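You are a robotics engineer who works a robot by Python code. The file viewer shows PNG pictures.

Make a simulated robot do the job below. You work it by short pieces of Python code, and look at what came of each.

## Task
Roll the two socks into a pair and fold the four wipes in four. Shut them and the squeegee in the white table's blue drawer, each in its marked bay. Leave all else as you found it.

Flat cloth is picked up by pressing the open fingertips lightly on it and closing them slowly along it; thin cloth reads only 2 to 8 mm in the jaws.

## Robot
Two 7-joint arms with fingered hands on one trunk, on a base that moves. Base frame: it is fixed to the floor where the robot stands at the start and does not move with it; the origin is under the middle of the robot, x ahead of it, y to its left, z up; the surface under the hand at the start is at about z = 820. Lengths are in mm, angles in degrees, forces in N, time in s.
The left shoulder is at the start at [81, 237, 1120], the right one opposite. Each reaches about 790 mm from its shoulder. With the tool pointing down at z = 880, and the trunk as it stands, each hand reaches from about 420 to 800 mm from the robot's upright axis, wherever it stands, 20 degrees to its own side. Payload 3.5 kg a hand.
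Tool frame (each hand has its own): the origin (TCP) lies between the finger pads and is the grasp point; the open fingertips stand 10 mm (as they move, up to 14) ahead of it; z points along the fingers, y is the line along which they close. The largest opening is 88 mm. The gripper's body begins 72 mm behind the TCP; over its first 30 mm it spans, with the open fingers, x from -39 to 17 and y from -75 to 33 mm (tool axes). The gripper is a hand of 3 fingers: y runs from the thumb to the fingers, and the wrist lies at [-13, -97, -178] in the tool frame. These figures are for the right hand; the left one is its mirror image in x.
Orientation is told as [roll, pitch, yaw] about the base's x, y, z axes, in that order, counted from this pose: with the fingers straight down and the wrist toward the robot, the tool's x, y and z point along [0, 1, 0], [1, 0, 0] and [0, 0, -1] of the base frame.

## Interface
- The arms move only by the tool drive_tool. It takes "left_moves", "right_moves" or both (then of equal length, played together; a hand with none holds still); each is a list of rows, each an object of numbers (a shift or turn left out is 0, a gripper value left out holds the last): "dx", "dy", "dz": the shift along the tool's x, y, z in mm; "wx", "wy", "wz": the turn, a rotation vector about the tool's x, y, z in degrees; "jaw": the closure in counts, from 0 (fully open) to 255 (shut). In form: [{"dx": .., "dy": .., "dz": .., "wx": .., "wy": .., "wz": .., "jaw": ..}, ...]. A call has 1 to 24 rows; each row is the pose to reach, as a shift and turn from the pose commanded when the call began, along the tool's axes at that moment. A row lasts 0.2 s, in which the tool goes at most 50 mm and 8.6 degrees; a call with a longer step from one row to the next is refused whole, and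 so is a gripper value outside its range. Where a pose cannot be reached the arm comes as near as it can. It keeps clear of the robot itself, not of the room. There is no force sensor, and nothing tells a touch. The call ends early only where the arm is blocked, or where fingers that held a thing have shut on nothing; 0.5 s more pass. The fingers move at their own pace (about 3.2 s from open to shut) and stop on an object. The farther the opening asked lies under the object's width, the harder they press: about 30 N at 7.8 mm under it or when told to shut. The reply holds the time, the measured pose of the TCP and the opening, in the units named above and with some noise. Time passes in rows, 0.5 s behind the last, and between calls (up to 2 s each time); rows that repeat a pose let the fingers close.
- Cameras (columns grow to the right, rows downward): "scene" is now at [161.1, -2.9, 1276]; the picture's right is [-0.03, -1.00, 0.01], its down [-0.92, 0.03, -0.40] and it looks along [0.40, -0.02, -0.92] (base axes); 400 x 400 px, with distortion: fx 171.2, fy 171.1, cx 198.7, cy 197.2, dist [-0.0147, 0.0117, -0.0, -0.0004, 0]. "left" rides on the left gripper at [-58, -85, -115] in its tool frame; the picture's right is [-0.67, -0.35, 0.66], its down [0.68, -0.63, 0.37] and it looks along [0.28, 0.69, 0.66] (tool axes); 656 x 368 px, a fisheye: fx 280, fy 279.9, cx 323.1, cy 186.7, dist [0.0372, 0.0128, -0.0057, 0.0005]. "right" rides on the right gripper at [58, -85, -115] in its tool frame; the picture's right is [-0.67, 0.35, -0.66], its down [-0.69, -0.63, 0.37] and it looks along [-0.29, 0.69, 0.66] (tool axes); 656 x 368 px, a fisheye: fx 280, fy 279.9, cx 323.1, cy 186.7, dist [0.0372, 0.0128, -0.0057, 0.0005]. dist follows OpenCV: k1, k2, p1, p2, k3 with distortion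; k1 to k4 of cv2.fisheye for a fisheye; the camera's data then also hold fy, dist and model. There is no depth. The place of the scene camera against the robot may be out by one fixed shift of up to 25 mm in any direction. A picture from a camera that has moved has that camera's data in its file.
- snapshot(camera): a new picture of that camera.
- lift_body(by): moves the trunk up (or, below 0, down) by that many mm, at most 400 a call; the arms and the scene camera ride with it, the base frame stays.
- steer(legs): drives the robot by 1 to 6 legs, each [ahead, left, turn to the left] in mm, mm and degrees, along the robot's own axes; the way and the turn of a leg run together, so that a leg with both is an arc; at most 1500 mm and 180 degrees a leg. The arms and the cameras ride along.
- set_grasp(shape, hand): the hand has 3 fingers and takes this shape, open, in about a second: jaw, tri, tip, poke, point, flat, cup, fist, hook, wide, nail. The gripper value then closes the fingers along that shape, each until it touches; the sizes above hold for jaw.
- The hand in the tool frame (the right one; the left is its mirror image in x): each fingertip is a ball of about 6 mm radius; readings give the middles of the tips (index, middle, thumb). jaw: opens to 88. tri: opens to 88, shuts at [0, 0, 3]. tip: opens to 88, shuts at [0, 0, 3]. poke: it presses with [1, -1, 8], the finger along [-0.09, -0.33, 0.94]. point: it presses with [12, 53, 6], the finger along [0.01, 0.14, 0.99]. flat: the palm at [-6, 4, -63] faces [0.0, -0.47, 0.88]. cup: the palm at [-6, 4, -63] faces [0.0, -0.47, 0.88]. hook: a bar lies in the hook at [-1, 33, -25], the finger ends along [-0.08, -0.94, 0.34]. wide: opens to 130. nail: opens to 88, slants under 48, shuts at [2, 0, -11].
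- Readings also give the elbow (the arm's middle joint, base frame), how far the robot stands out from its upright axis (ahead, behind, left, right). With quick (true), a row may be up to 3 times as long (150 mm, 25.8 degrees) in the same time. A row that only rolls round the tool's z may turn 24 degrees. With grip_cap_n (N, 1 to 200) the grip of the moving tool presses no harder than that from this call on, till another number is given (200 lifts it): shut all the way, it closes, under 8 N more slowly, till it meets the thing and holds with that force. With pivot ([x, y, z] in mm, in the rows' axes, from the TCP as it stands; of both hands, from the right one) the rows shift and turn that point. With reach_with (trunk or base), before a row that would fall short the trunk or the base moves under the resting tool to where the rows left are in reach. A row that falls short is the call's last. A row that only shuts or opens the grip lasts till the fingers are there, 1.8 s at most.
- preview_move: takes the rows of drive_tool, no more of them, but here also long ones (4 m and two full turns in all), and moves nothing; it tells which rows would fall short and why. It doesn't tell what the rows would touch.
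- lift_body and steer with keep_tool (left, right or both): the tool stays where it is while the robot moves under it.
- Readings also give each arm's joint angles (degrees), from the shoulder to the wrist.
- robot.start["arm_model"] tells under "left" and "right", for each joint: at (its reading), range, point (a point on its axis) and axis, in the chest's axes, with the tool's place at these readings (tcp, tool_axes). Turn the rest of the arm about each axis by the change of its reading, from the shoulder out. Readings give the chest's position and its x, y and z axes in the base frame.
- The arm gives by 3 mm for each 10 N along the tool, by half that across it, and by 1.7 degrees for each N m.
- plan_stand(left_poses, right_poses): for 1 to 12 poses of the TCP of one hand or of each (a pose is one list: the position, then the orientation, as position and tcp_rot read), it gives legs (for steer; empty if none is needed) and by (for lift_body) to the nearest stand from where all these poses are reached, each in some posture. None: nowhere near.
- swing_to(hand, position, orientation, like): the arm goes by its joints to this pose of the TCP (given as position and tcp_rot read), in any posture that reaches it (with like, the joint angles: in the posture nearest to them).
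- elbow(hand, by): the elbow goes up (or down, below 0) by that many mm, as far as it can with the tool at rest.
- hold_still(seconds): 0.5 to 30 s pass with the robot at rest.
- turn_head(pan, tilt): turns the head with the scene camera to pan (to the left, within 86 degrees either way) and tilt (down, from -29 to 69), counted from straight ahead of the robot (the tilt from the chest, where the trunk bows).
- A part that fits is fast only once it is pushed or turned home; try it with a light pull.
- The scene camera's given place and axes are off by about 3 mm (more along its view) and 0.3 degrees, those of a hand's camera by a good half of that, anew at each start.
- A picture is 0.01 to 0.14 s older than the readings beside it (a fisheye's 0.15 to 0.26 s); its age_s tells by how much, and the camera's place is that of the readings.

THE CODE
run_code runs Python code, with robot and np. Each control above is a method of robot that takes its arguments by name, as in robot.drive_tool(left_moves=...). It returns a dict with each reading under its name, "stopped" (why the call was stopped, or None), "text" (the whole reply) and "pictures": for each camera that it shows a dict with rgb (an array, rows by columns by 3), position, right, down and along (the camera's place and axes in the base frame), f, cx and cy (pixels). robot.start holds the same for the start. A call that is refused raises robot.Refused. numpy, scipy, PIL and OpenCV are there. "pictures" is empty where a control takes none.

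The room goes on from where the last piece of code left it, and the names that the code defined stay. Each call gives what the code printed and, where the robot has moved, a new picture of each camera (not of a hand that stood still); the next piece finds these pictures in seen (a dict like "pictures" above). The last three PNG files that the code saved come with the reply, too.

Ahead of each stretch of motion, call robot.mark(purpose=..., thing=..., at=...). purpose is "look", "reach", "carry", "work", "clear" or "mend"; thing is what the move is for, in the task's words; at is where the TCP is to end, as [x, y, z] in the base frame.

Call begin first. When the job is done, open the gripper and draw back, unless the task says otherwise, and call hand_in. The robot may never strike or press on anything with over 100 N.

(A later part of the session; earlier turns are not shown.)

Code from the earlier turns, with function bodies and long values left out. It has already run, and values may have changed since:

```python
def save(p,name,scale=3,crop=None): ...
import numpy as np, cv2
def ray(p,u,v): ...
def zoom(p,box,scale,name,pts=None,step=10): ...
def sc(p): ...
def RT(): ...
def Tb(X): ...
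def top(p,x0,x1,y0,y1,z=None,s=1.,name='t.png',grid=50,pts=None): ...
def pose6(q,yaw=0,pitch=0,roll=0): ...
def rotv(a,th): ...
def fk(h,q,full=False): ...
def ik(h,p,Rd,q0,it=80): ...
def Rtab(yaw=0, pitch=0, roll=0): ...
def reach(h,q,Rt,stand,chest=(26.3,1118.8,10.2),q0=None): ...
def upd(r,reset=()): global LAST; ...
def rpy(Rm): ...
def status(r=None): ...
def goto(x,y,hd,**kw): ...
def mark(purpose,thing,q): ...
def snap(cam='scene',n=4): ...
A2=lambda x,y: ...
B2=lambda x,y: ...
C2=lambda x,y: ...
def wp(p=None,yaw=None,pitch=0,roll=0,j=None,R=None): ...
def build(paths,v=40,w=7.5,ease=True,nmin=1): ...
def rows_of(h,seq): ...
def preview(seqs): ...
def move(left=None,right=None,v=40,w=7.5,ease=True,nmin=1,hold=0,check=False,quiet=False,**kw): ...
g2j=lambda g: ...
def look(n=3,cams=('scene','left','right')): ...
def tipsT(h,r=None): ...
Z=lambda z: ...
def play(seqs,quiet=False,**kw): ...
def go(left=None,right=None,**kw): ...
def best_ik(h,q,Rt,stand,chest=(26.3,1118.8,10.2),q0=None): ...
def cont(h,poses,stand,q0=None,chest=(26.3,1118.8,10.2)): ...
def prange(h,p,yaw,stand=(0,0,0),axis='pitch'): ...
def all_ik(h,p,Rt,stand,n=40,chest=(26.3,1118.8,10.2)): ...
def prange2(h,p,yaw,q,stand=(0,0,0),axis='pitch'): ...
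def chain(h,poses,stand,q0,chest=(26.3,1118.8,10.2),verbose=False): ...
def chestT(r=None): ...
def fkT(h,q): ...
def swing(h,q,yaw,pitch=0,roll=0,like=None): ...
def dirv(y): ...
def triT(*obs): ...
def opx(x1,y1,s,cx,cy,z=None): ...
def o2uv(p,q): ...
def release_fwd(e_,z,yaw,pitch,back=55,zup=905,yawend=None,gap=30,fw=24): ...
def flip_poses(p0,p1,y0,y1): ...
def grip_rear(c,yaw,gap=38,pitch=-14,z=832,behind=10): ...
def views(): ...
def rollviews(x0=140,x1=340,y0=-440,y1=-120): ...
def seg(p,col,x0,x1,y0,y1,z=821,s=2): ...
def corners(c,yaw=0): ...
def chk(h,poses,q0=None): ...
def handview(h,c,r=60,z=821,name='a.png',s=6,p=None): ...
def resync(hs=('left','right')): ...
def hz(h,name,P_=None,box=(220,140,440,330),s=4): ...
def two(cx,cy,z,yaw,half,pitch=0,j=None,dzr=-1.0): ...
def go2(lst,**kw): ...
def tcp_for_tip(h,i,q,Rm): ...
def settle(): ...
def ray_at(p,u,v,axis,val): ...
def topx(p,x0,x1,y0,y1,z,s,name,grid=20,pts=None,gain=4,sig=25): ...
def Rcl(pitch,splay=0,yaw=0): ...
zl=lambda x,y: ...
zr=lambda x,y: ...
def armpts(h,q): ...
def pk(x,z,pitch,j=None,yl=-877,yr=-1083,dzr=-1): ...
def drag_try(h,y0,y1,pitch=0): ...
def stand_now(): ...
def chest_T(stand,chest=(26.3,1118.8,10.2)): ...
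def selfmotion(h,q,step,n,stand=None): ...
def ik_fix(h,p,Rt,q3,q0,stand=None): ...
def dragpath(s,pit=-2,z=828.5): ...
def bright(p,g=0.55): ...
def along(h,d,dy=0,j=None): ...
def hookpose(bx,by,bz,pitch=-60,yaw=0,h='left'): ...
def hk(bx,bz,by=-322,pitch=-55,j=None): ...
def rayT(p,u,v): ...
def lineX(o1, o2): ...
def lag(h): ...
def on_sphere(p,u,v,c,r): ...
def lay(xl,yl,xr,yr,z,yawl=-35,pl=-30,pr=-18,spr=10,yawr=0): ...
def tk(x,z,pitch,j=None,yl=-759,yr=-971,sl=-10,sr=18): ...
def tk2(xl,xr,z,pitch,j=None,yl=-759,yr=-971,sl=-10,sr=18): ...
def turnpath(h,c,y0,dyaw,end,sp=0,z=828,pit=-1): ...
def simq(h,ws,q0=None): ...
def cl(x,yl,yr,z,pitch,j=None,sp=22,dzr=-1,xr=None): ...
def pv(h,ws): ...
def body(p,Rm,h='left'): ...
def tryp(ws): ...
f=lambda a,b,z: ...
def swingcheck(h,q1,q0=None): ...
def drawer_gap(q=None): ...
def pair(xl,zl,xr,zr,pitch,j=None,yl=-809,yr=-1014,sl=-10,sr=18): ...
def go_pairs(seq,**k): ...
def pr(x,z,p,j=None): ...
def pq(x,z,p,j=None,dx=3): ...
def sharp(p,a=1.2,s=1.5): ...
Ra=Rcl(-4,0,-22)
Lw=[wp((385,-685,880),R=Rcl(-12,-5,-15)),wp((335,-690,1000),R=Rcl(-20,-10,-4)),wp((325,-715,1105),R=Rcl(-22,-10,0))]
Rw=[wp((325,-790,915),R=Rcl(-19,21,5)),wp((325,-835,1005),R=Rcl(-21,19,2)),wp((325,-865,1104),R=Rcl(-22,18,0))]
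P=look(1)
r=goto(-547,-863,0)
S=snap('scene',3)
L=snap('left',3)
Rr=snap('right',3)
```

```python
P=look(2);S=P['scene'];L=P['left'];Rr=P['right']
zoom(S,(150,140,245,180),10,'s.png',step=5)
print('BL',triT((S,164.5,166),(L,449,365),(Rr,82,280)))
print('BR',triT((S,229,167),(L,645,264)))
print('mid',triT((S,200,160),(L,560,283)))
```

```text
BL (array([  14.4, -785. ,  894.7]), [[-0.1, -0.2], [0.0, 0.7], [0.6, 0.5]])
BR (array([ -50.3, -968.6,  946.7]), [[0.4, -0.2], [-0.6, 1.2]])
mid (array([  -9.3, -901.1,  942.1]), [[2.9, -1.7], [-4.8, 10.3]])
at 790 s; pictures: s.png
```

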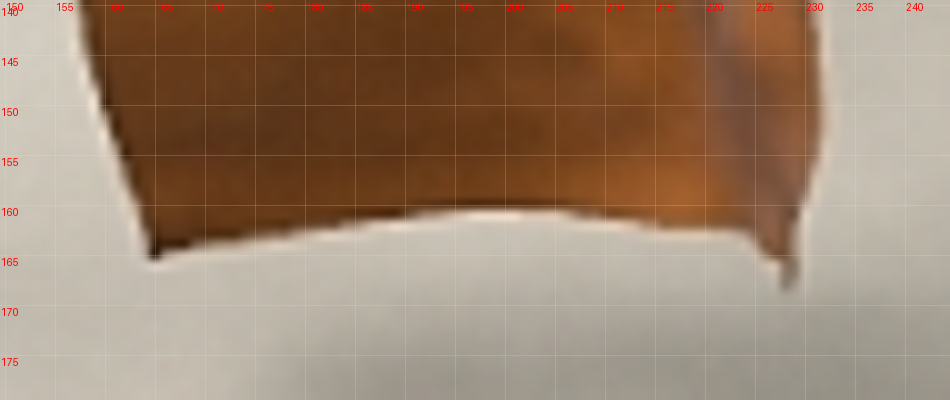

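```python
mark('work','orange wipe',(150,-885,850))
k=dict(yl=-812,yr=-959,sl=-10,sr=18)
seq=[pair(-36,1060,-30,1035,-22,**k),pair(-40,975,-34,945,-24,**k),pair(5,972,5,942,-22,**k),pair(60,955,48,926,-22,**k),pair(108,910,86,890,-20,**k),pair(140,862,114,858,-17,**k)]
r=go_pairs(seq,v=24)
P=look(3); save(bright(P['left'],.8),'l.png',1.6); save(bright(P['right'],.8),'r.png',1.6); topx(bright(P['scene'],.8),-80,240,-1080,-740,821,3,'t.png',grid=20,gain=2)
```

```text
t 794.1 stopped None stand [-547. -857.] -0.2 chest z 1119.4
  left [ 139.6 -811.8  862.5] cmd [ 140. -812.  862.] rpy [-10.  -17.1  -0.2] gap 4.3 [[-4.4, 7.7, 2.7], [9.4, 6.6, 2.7], [-1.0, -3.7, 1.0]] q [83, 37, -78, 78, 43, -58, 102]
  right [ 114.4 -959.8  858.6] cmd [ 114. -959.  858.] rpy [ 18.  -17.3  -0. ] gap 9.8 [[5.1, 7.9, 2.4], [-8.7, 9.9, 1.8], [0.9, -3.7, 0.1]] q [70, 46, -66, 88, 39, -50, 96]
at 795 s; pictures: scene, right, left, l.png, r.png, t.png
```

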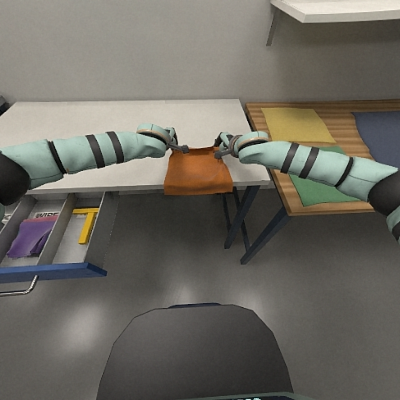

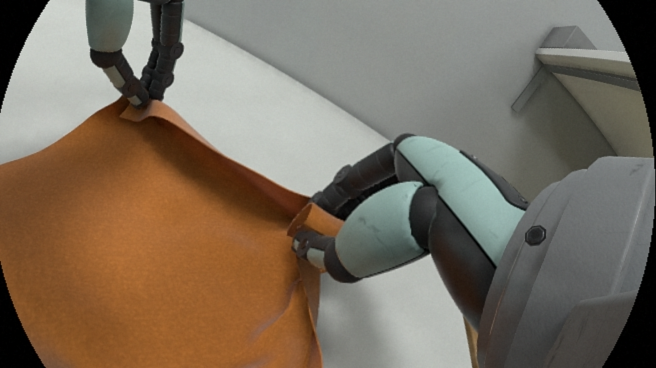

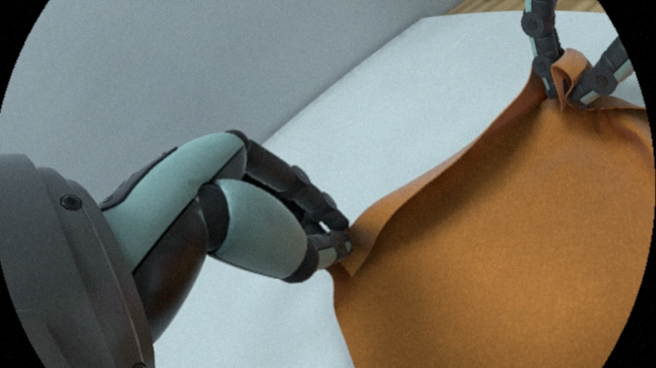

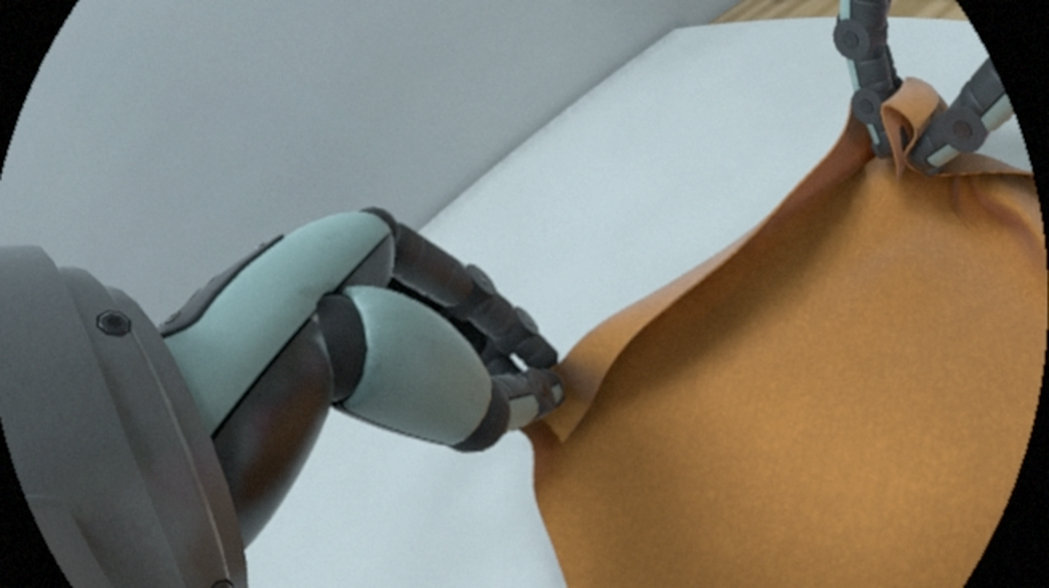

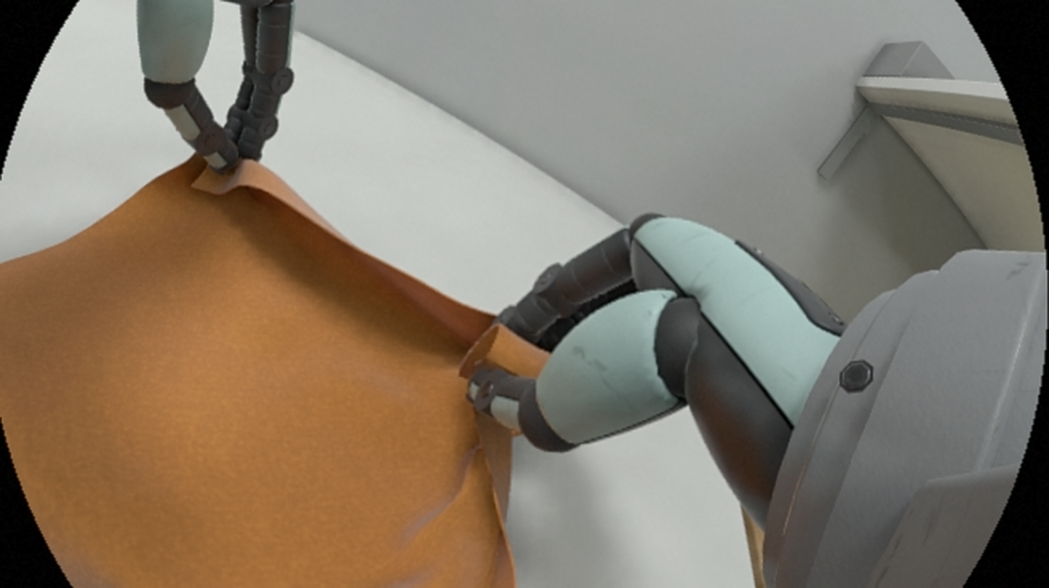

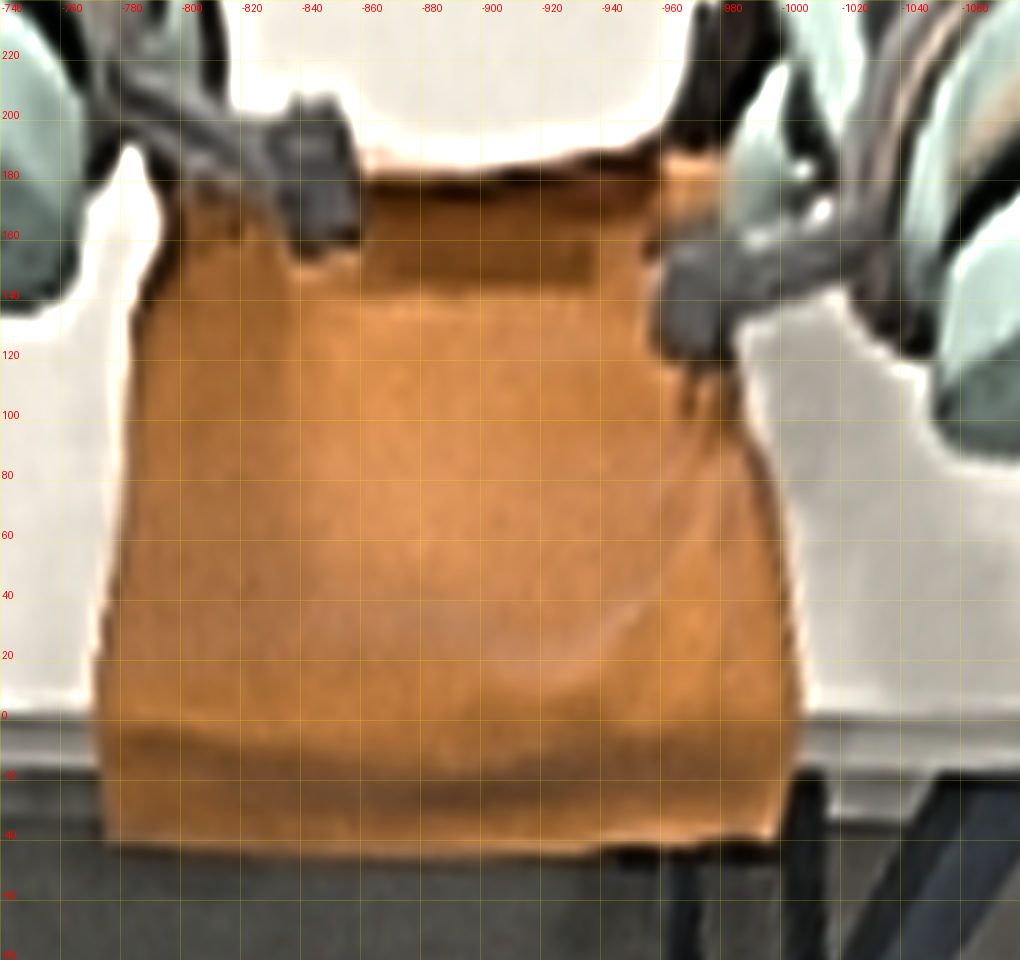

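```python
k=dict(yl=-816,yr=-962,sl=-10,sr=18)
r=go_pairs([pair(160,847,134,847,-14,**k)],v=10,quiet=True)
mark('clear','orange wipe',(0,-800,875))
r=go_pairs([pair(160,849,134,849,-14,g2j(26),**k)],hold=1,grip_cap_n=200,quiet=True)
Lw=[wp((161,-800,876),R=Rcl(-14,-8),j=g2j(34)),wp((100,-790,900),R=Rcl(-24,-4),j=g2j(50)),wp((5,-795,880),R=Rcl(-42,-2),j=g2j(62))]
Rw=[wp((135,-970,890),R=Rcl(-16,16),j=g2j(40)),wp((80,-990,910),R=Rcl(-28,16),j=g2j(52)),wp((-10,-990,880),R=Rcl(-48,16),j=g2j(62))]
r=go(left=Lw,right=Rw,v=26)
print(drawer_gap())
P=look(3); save(bright(P['left'],.8),'l.png',1.6); save(bright(P['right'],.8),'r.png',1.6); topx(bright(P['scene'],.8),-80,240,-1080,-740,821,3,'t.png',grid=20,gain=2)
```

```text
t 802.2 stopped None stand [-547. -857.] -0.2 chest z 1120.1
  left [   5. -795.  880.] cmd [   5. -795.  880.] rpy [ -1.9 -42.1  -0.1] gap 63.6 [[-5.0, 36.7, 3.1], [8.4, 37.3, 2.9], [0.2, -38.1, 2.7]] q [69, 42, -82, 116, 16, -105, 134]
  right [ -10.6 -990.3  880.4] cmd [ -10. -990.  880.] rpy [ 15.7 -47.9   0.1] gap 63.4 [[5.6, 37.4, 4.4], [-8.7, 37.2, 4.0], [-0.1, -38.1, 2.3]] q [40, 54, -59, 122, -17, -67, 121]
(192, [-214.0, -497.0, 1013.0])
at 802 s; pictures: scene, right, left, l.png, r.png, t.png
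```

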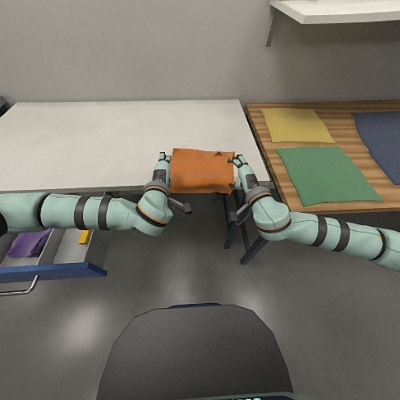

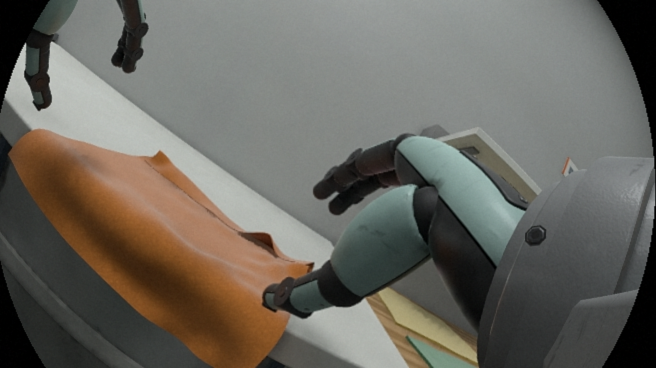

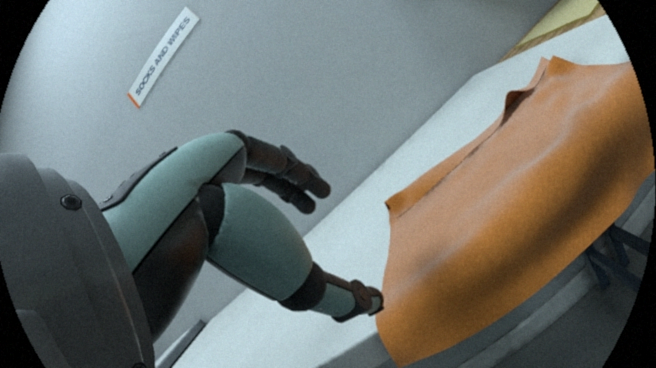

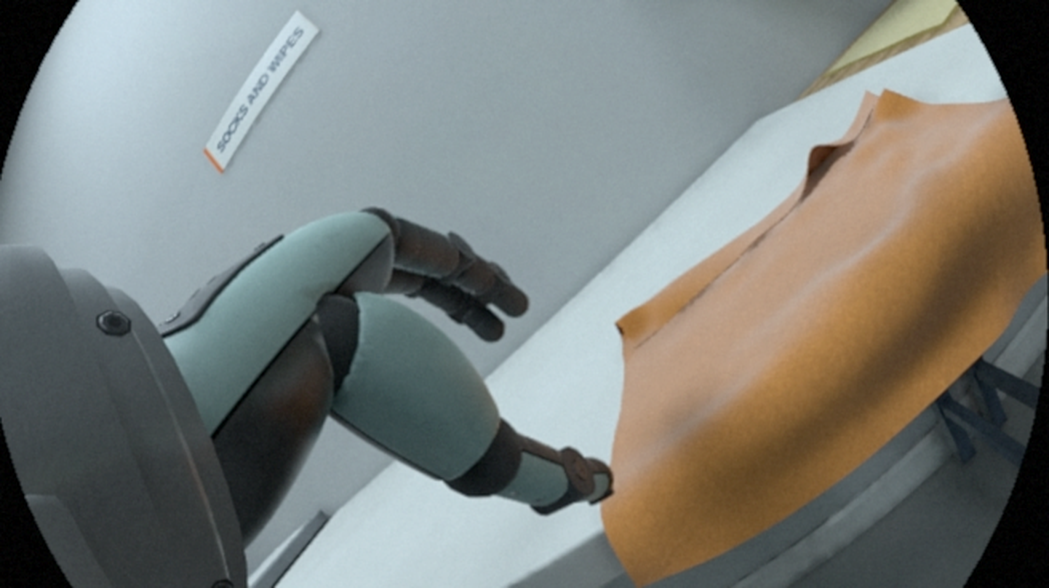

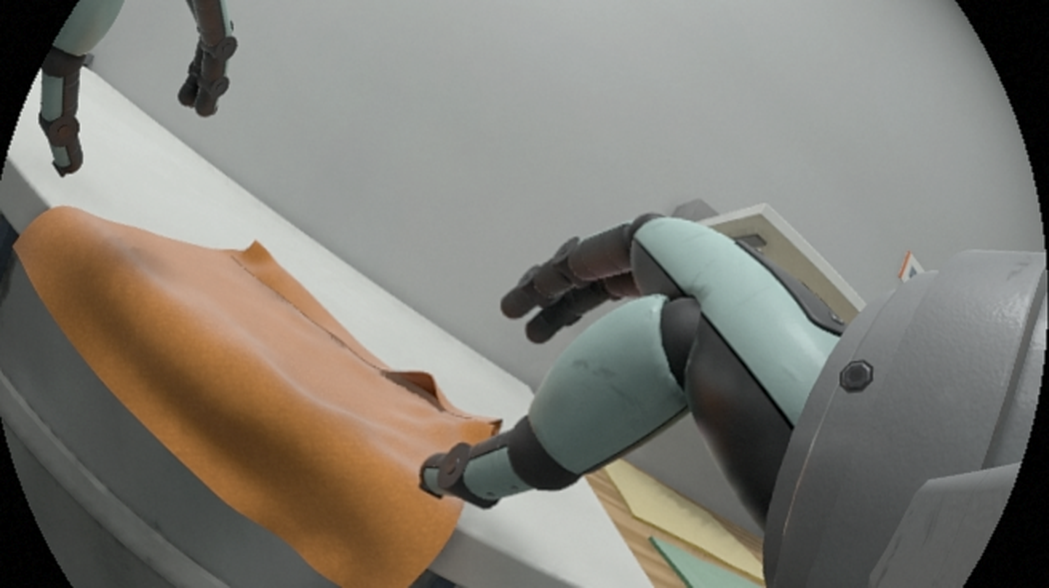

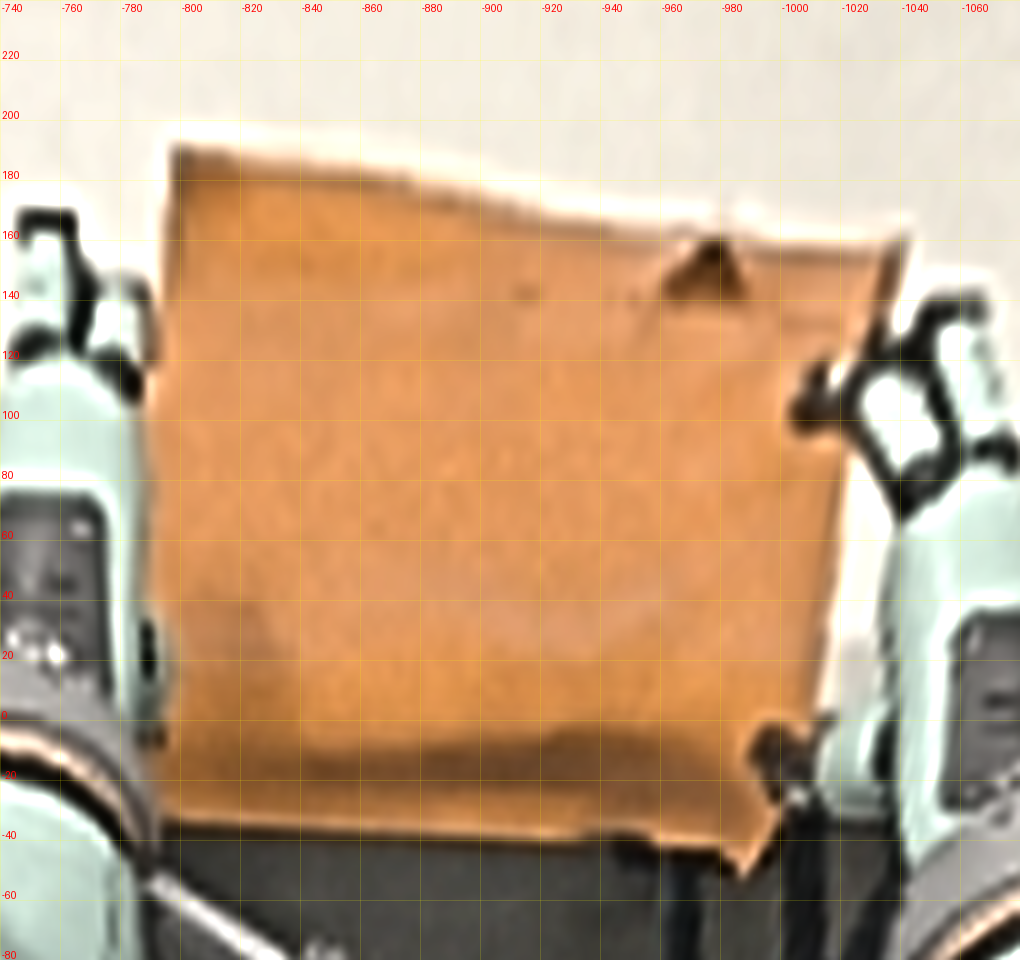

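```python
L=P['left'];Rr=P['right']
print('BL',triT((L,400,367),(Rr,9,154)))
mark('reach','orange wipe',(-15,-890,823))
k=dict(yl=-792,yr=-984,sl=-2,sr=16)
seq=[pair(-62,842,-70,840,-60,g2j(66),**k),pair(-50,808,-62,800,-71,g2j(70),**k)]
print(drawer_gap(simq('left',[s[0] for s in seq])[2]),simq('left',[s[0] for s in seq]))
r=go_pairs(seq,v=22)
print(drawer_gap())
P=look(3); save(bright(P['left'],.7),'l.png',1.6); save(bright(P['right'],.7),'r.png',1.6)
```

```text
BL (array([  -8.5, -767.8,  793.6]), [[-0.3, -1.6], [-1.2, 0.5]])
(74, [-262.0, -527.0, 920.0]) (np.float64(0.1), 110, array([  53.,   31.,  -95.,   96.,  -22., -121.,  157.]))
t 804.6 stopped None stand [-547. -857.] -0.2 chest z 1119.7
  left [ -49.7 -792.3  807.9] cmd [ -50. -792.  808.] rpy [ -1.3 -71.   -0.7] gap 71.0 [[-5.4, 41.3, 2.8], [9.3, 41.2, 3.1], [0.9, -42.1, 2.7]] q [52, 32, -94, 97, -24, -120, 156]
  right [ -61.4 -983.8  800.9] cmd [ -62. -984.  800.] rpy [ 16.2 -71.2  -0.2] gap 70.8 [[5.5, 39.6, 4.7], [-9.9, 40.7, 3.9], [0.0, -42.2, 2.9]] q [28, 43, -68, 101, -69, -77, 152]
(72, [-265.0, -524.0, 919.0])
at 805 s; pictures: scene, right, left, l.png, r.png
```

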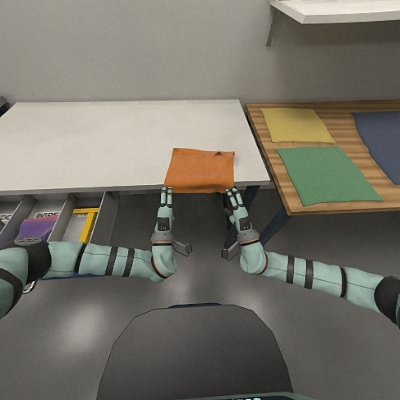

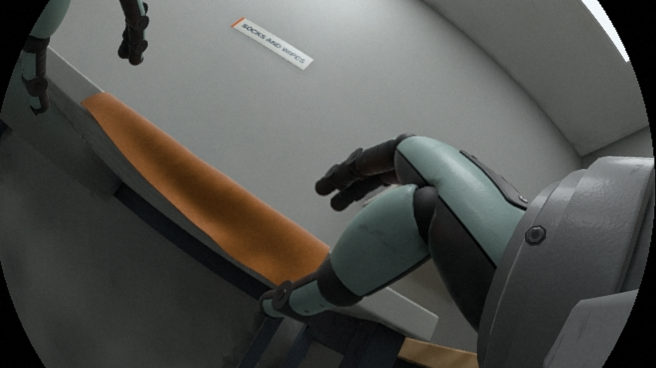

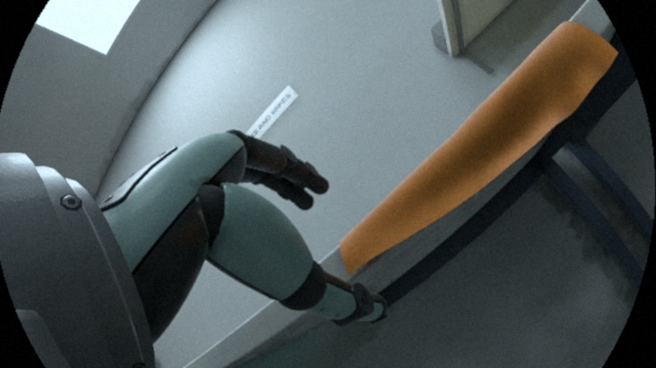

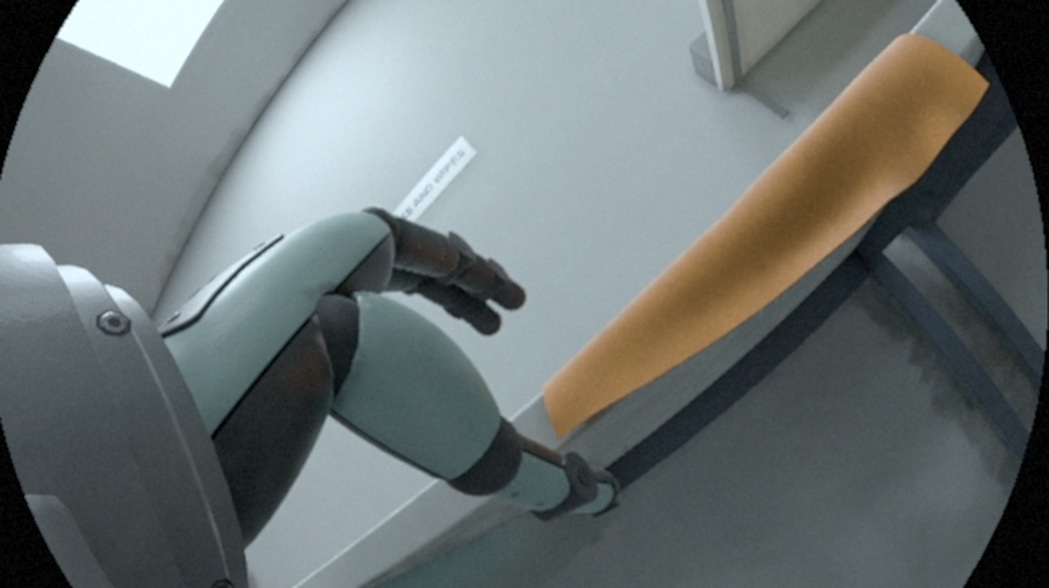

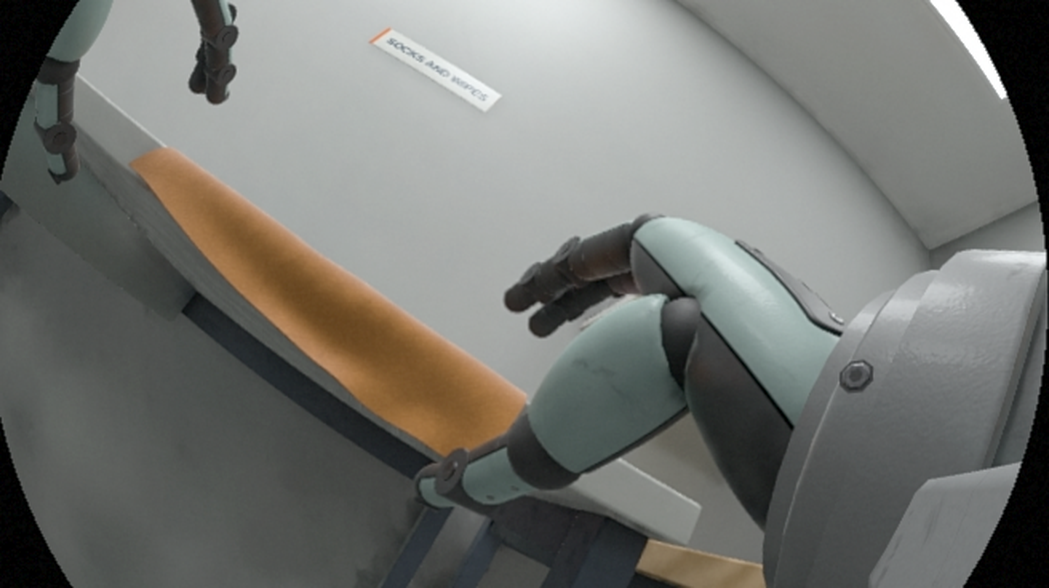

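```python
L=P['left'];Rr=P['right'];S=P['scene']
print('BL',triT((L,350,275),(Rr,81,102)))
c=Tb(sc(S)['position']); a=np.array([-52,-988,821.]); d1=(a-c)/np.linalg.norm(a-c)
p0=Tb(sc(L)['position']); d2=ray(sc(L),619,54)@RT(); d2/=np.linalg.norm(d2)
t=np.linalg.lstsq(np.c_[d1,-d2],p0-c,rcond=None)[0]; print('BR',c+d1*t[0],p0+d2*t[1])
print('R edge at table',ray_at(Rr,332,249,0,0),ray_at(L,567,21,0,0),'L edge',ray_at(L,340,243,0,0),ray_at(Rr,103,93,0,0))
print([ray_at(Rr,u,v,0,-18).tolist() for u,v in[(275,285),(235,257),(215,238)]])
```

```text
BL (array([  -9.1, -768.6,  794.8]), [[-0.9, -0.9], [-0.5, 0.9]])
BR [  -17.90911653 -1000.99566231   772.73437572] [  -21.23052588 -1004.53414758   771.34115186]
R edge at table [   -0. -1013.   820.] [    0. -1020.   818.] L edge [   0. -773.  819.] [   0. -771.  816.]
[[-18.0, -987.0, 772.0], [-18.0, -954.0, 774.0], [-18.0, -936.0, 777.0]]
at 805 s; pictures: none, as the robot has not moved
```

```python
k=dict(yl=-788,yr=-987,sl=-2,sr=16)
r=go_pairs([pair(6,810,0,801,-71,g2j(70),**k)],v=16,quiet=True)
print(drawer_gap(),tipsT('left')[2],tipsT('right')[2],lag('left'),lag('right'))
r=go_pairs([pair(2,816,-8,810,-71,g2j(46),**k)],hold=1,grip_cap_n=12,quiet=True)
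print(tipsT('left')[2],tipsT('right')[2],lag('left'),lag('right'))
r=go_pairs([pair(-4,820,-22,818,-71,g2j(24),**k)],hold=1,grip_cap_n=12,quiet=True)
r=go_pairs([pair(-9,825,-33,825,-71,255,**k)],hold=2,grip_cap_n=12)
print(drawer_gap())
P=look(2); save(bright(P['left'],.7),'l.png',1.6); save(bright(P['right'],.7),'r.png',1.6)
```

```text
(81, [-251.0, -531.0, 930.0]) [  -4.24179179 -786.63913654  769.30821256] [  -9.72821361 -986.41924357  761.05393906] [0.9 0.4 0. ] [ 1.2 -0.3  0.9]
[  -3.14562313 -787.16175104  785.8956488 ] [ -13.56567334 -986.27498649  782.61113315] [1.1 0.5 0.1] [ 0.7 -0.1  1. ]
t 812.2 stopped None stand [-547. -857.] -0.2 chest z 1119.4
  left [  -8.7 -787.7  825. ] cmd [  -9. -788.  825.] rpy [ -1.2 -71.   -0.7] gap 0.0 [[-5.4, 1.2, 3.7], [9.0, -1.0, 3.8], [0.8, -7.6, 3.7]] q [55, 33, -91, 95, -25, -112, 153]
  right [ -32.  -987.2  825.4] cmd [ -33. -987.  825.] rpy [ 16.2 -71.2  -0.3] gap 0.0 [[4.2, 1.0, 2.5], [-9.0, 0.5, 3.3], [0.3, -6.1, 3.5]] q [32, 44, -66, 102, -65, -74, 150]
(86, [-252.0, -521.0, 933.0])
at 813 s; pictures: scene, right, left, l.png, r.png
```

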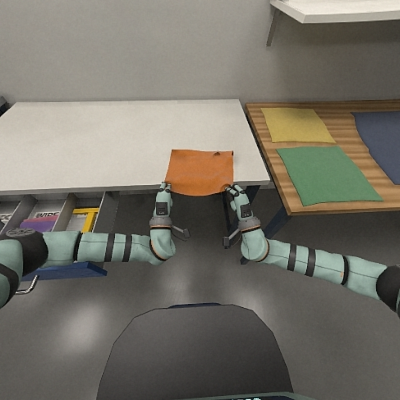

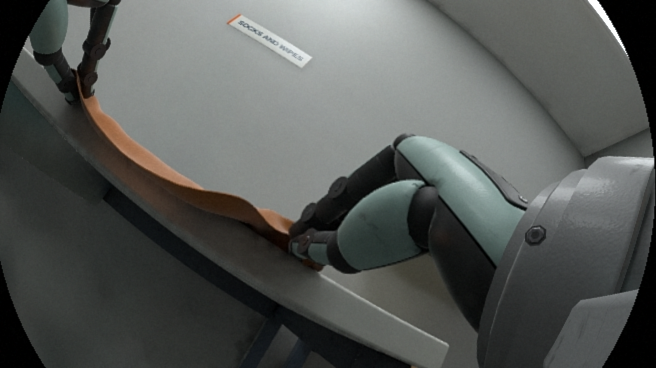

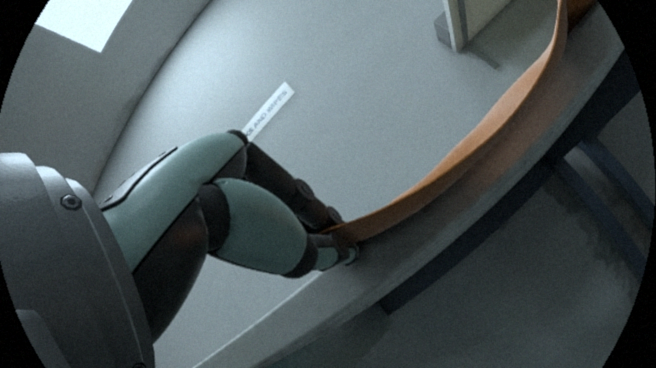

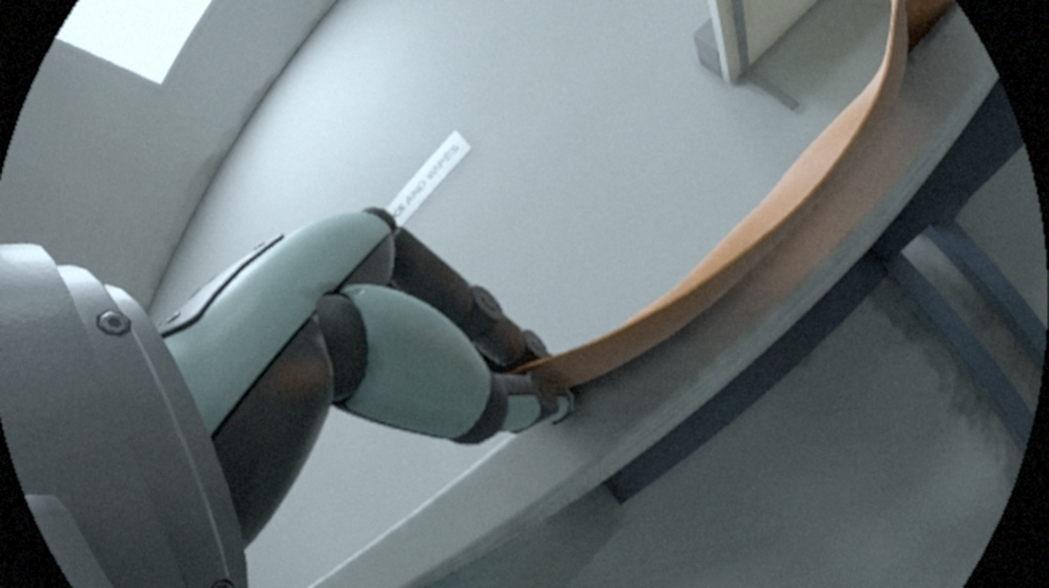

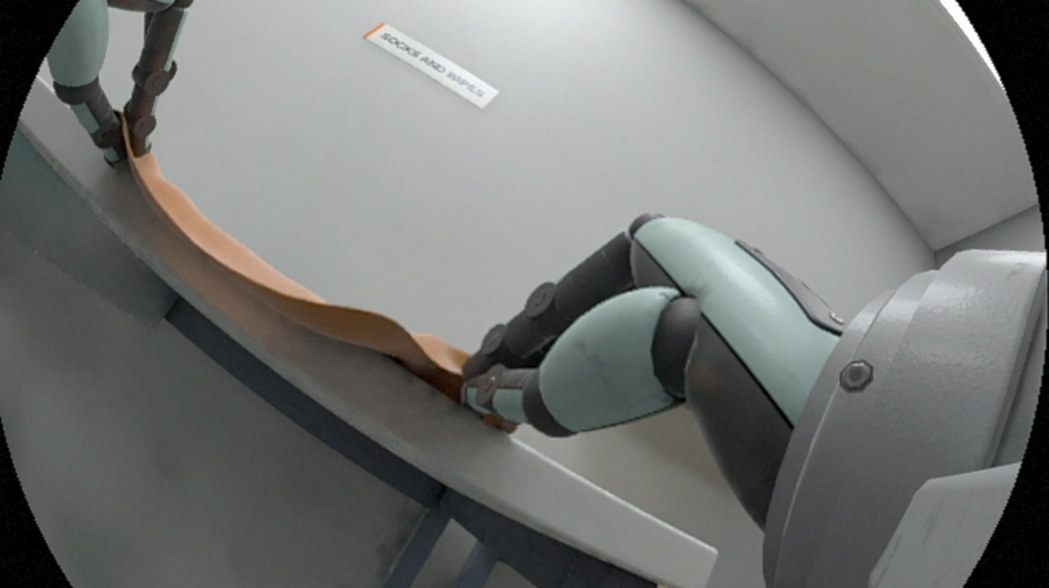

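```python
Rr=snap('right',6); S=snap('scene',6)
zoom(sharp(bright(Rr,.55)),(220,170,370,290),6.5,'r.png',step=0); zoom(sharp(bright(S,.7),.8,1),(205,165,255,215),18,'s.png',step=0)
```

```text
at 813 s; pictures: r.png, s.png
```

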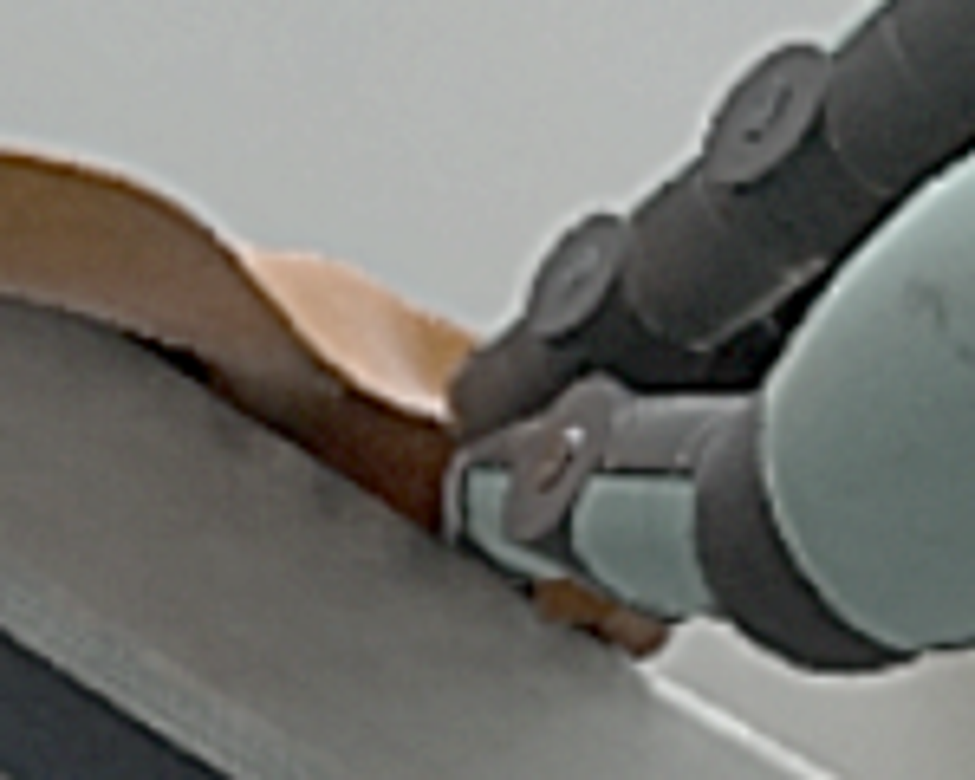

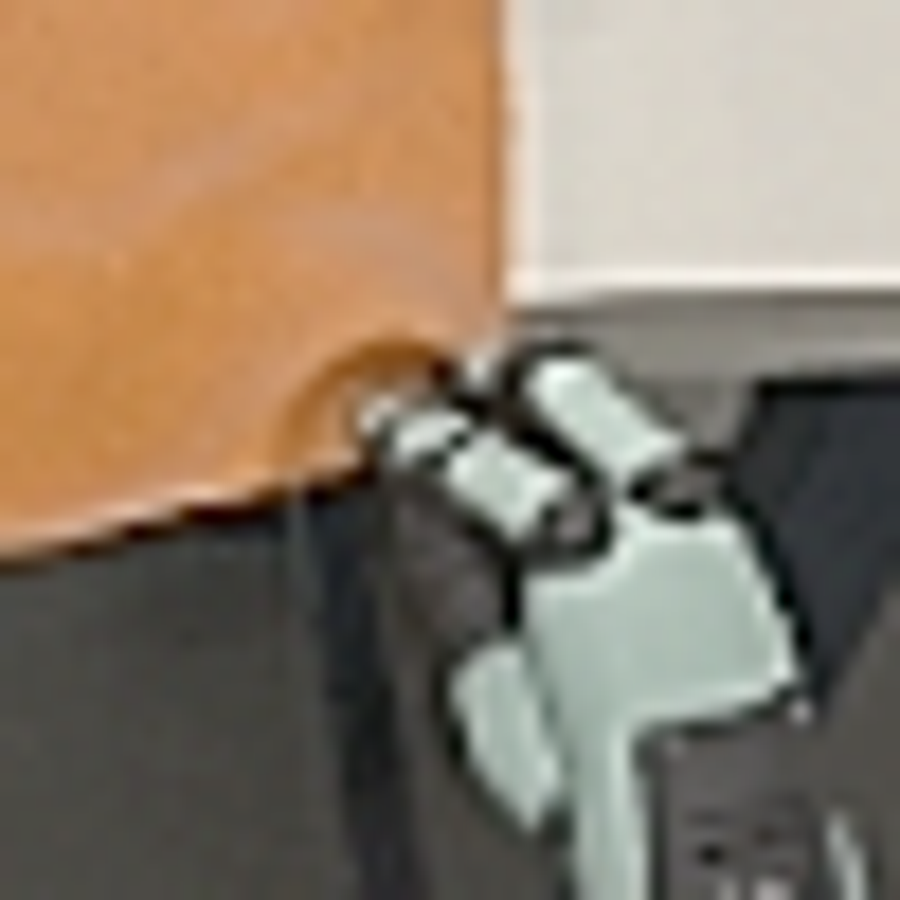

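```python
mark('mend','orange wipe',(-17,-987,824))
Rq=Rcl(-71,16)
r=go(right=[wp((-27,-987,826),R=Rq,j=g2j(26))],hold=1,grip_cap_n=200,quiet=True)
r=go(right=[wp((-15,-988,824),R=Rq)],v=8,quiet=True)
Rr=snap('right',3); zoom(sharp(bright(Rr,.55)),(200,160,370,310),5.5,'r.png',step=0)
L=snap('left',3); zoom(sharp(bright(L,.55)),(480,0,640,130),5.5,'l.png',step=0)
```

```text
at 816 s; pictures: scene, right, r.png, l.png
```

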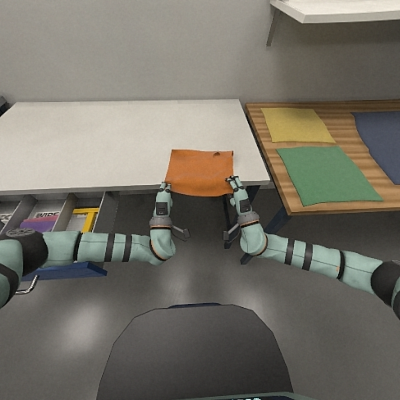

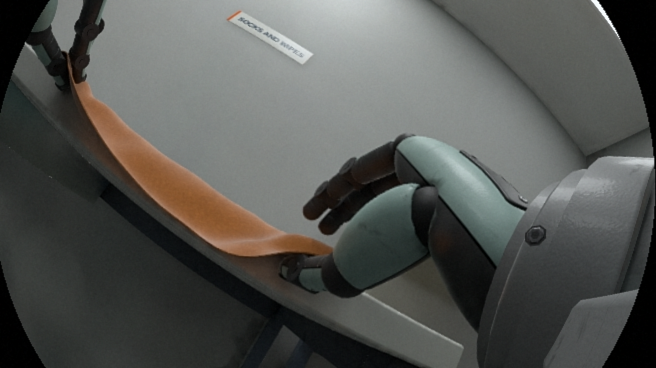

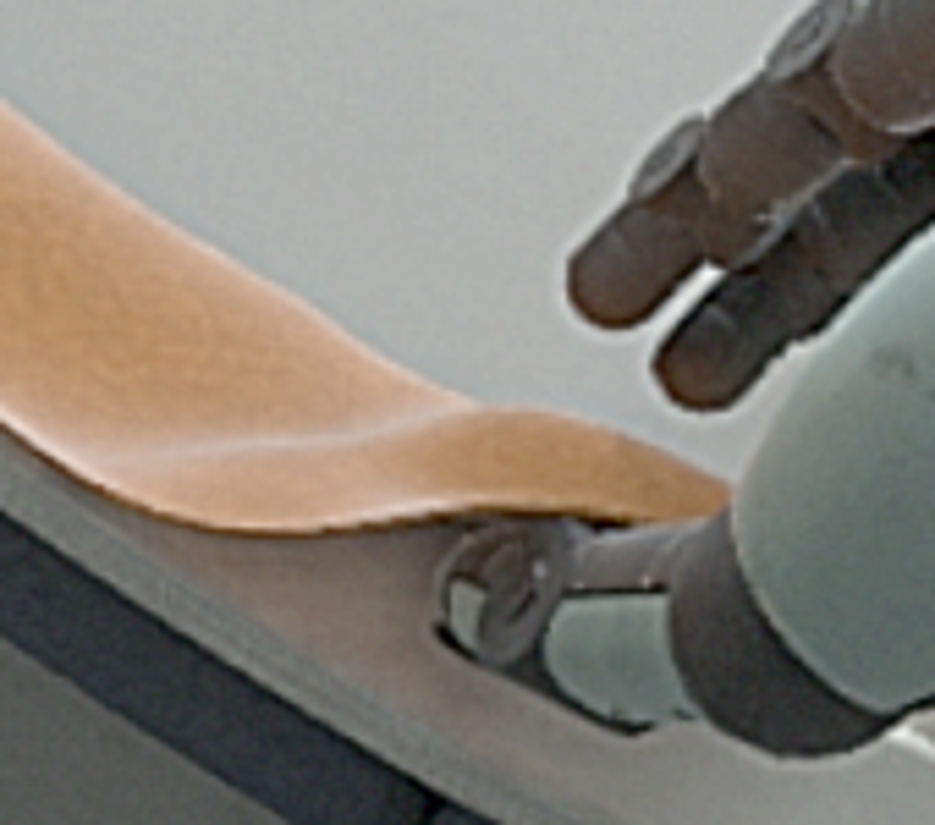

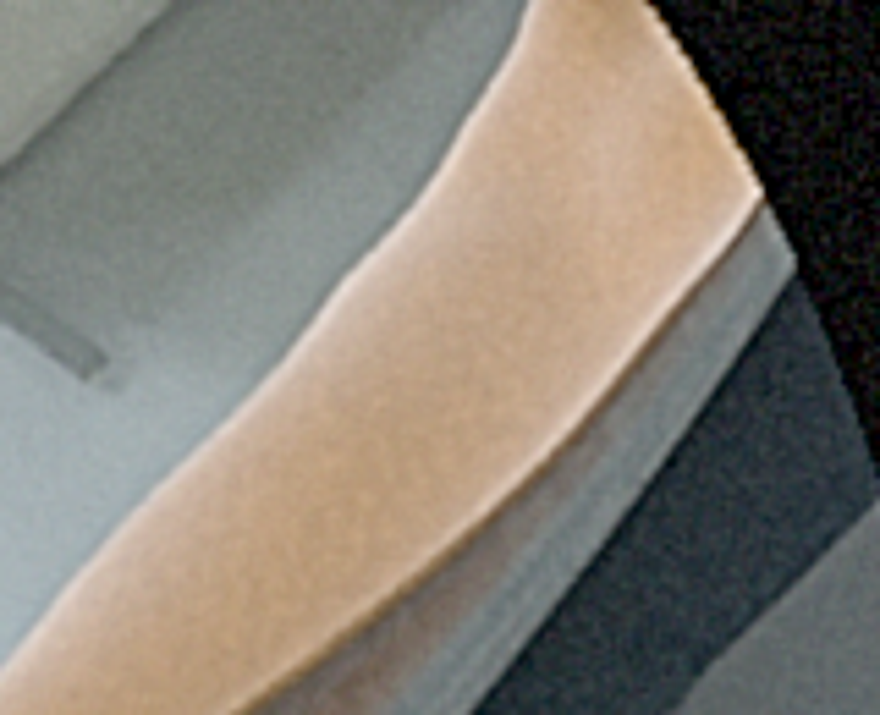

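```python
r=go(right=[wp((-14,-988,825),R=Rq,j=255)],hold=2,grip_cap_n=12)
Rr=snap('right',2); zoom(sharp(bright(Rr,.55)),(200,160,370,310),4,'r0.png',step=0)
mark('work','orange wipe',(20,-905,1090))
k=dict(yl=-789,yr=-990,sl=-4,sr=16); k2=dict(yl=-803,yr=-1006,sl=-10,sr=18)
seq=[pair(0,852,-3,852,-64,**k),pair(20,930,20,929,-44,yl=-794,yr=-996,sl=-7,sr=17),pair(20,1090,20,1089,-22,**k2)]
r=go_pairs(seq,v=36)
r=robot.hold_still(seconds=0.6); upd(r)
P=look(1); save(bright(P['left'],.7),'l.png',1.6); save(bright(P['right'],.7),'r.png',1.6); zoom(bright(P['scene'],.7),(130,50,290,200),6,'s.png',step=10)
```

```text
t 819.9 stopped None stand [-547. -857.] -0.2 chest z 1119.4
  left [  -8.7 -787.7  825.1] cmd [  -9. -788.  825.] rpy [ -1.2 -71.   -0.8] gap 0.0 [[-5.4, 1.2, 3.7], [7.7, -1.3, 3.8], [0.5, -6.9, 3.2]] q [55, 33, -91, 95, -25, -112, 153]
  right [ -12.9 -988.5  825.7] cmd [ -14. -988.  825.] rpy [ 16.1 -71.2  -0.3] gap 0.0 [[4.6, 1.9, 3.4], [-9.1, 0.3, 3.6], [-0.1, -4.7, 2.1]] q [34, 44, -65, 99, -65, -72, 151]
t 823.1 stopped None stand [-547. -857.] -0.2 chest z 1120.0
  left [  19.6 -802.5 1089.9] cmd [  20. -803. 1090.] rpy [ -9.9 -22.2  -0.1] gap 0.0 [[-5.4, 1.2, 3.7], [7.7, -1.3, 3.8], [-0.2, -7.4, 2.5]] q [95, 55, -61, 116, 73, -97, 115]
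  right [   20.3 -1006.   1089.8] cmd [   20. -1006.  1089.] rpy [ 17.9 -22.2  -0.1] gap 0.0 [[5.1, 3.2, 3.3], [-9.1, 0.3, 3.6], [-0.1, -4.7, 2.1]] q [83, 72, -52, 121, 70, -74, 100]
at 824 s; pictures: scene, right, left, l.png, r.png, s.png
```

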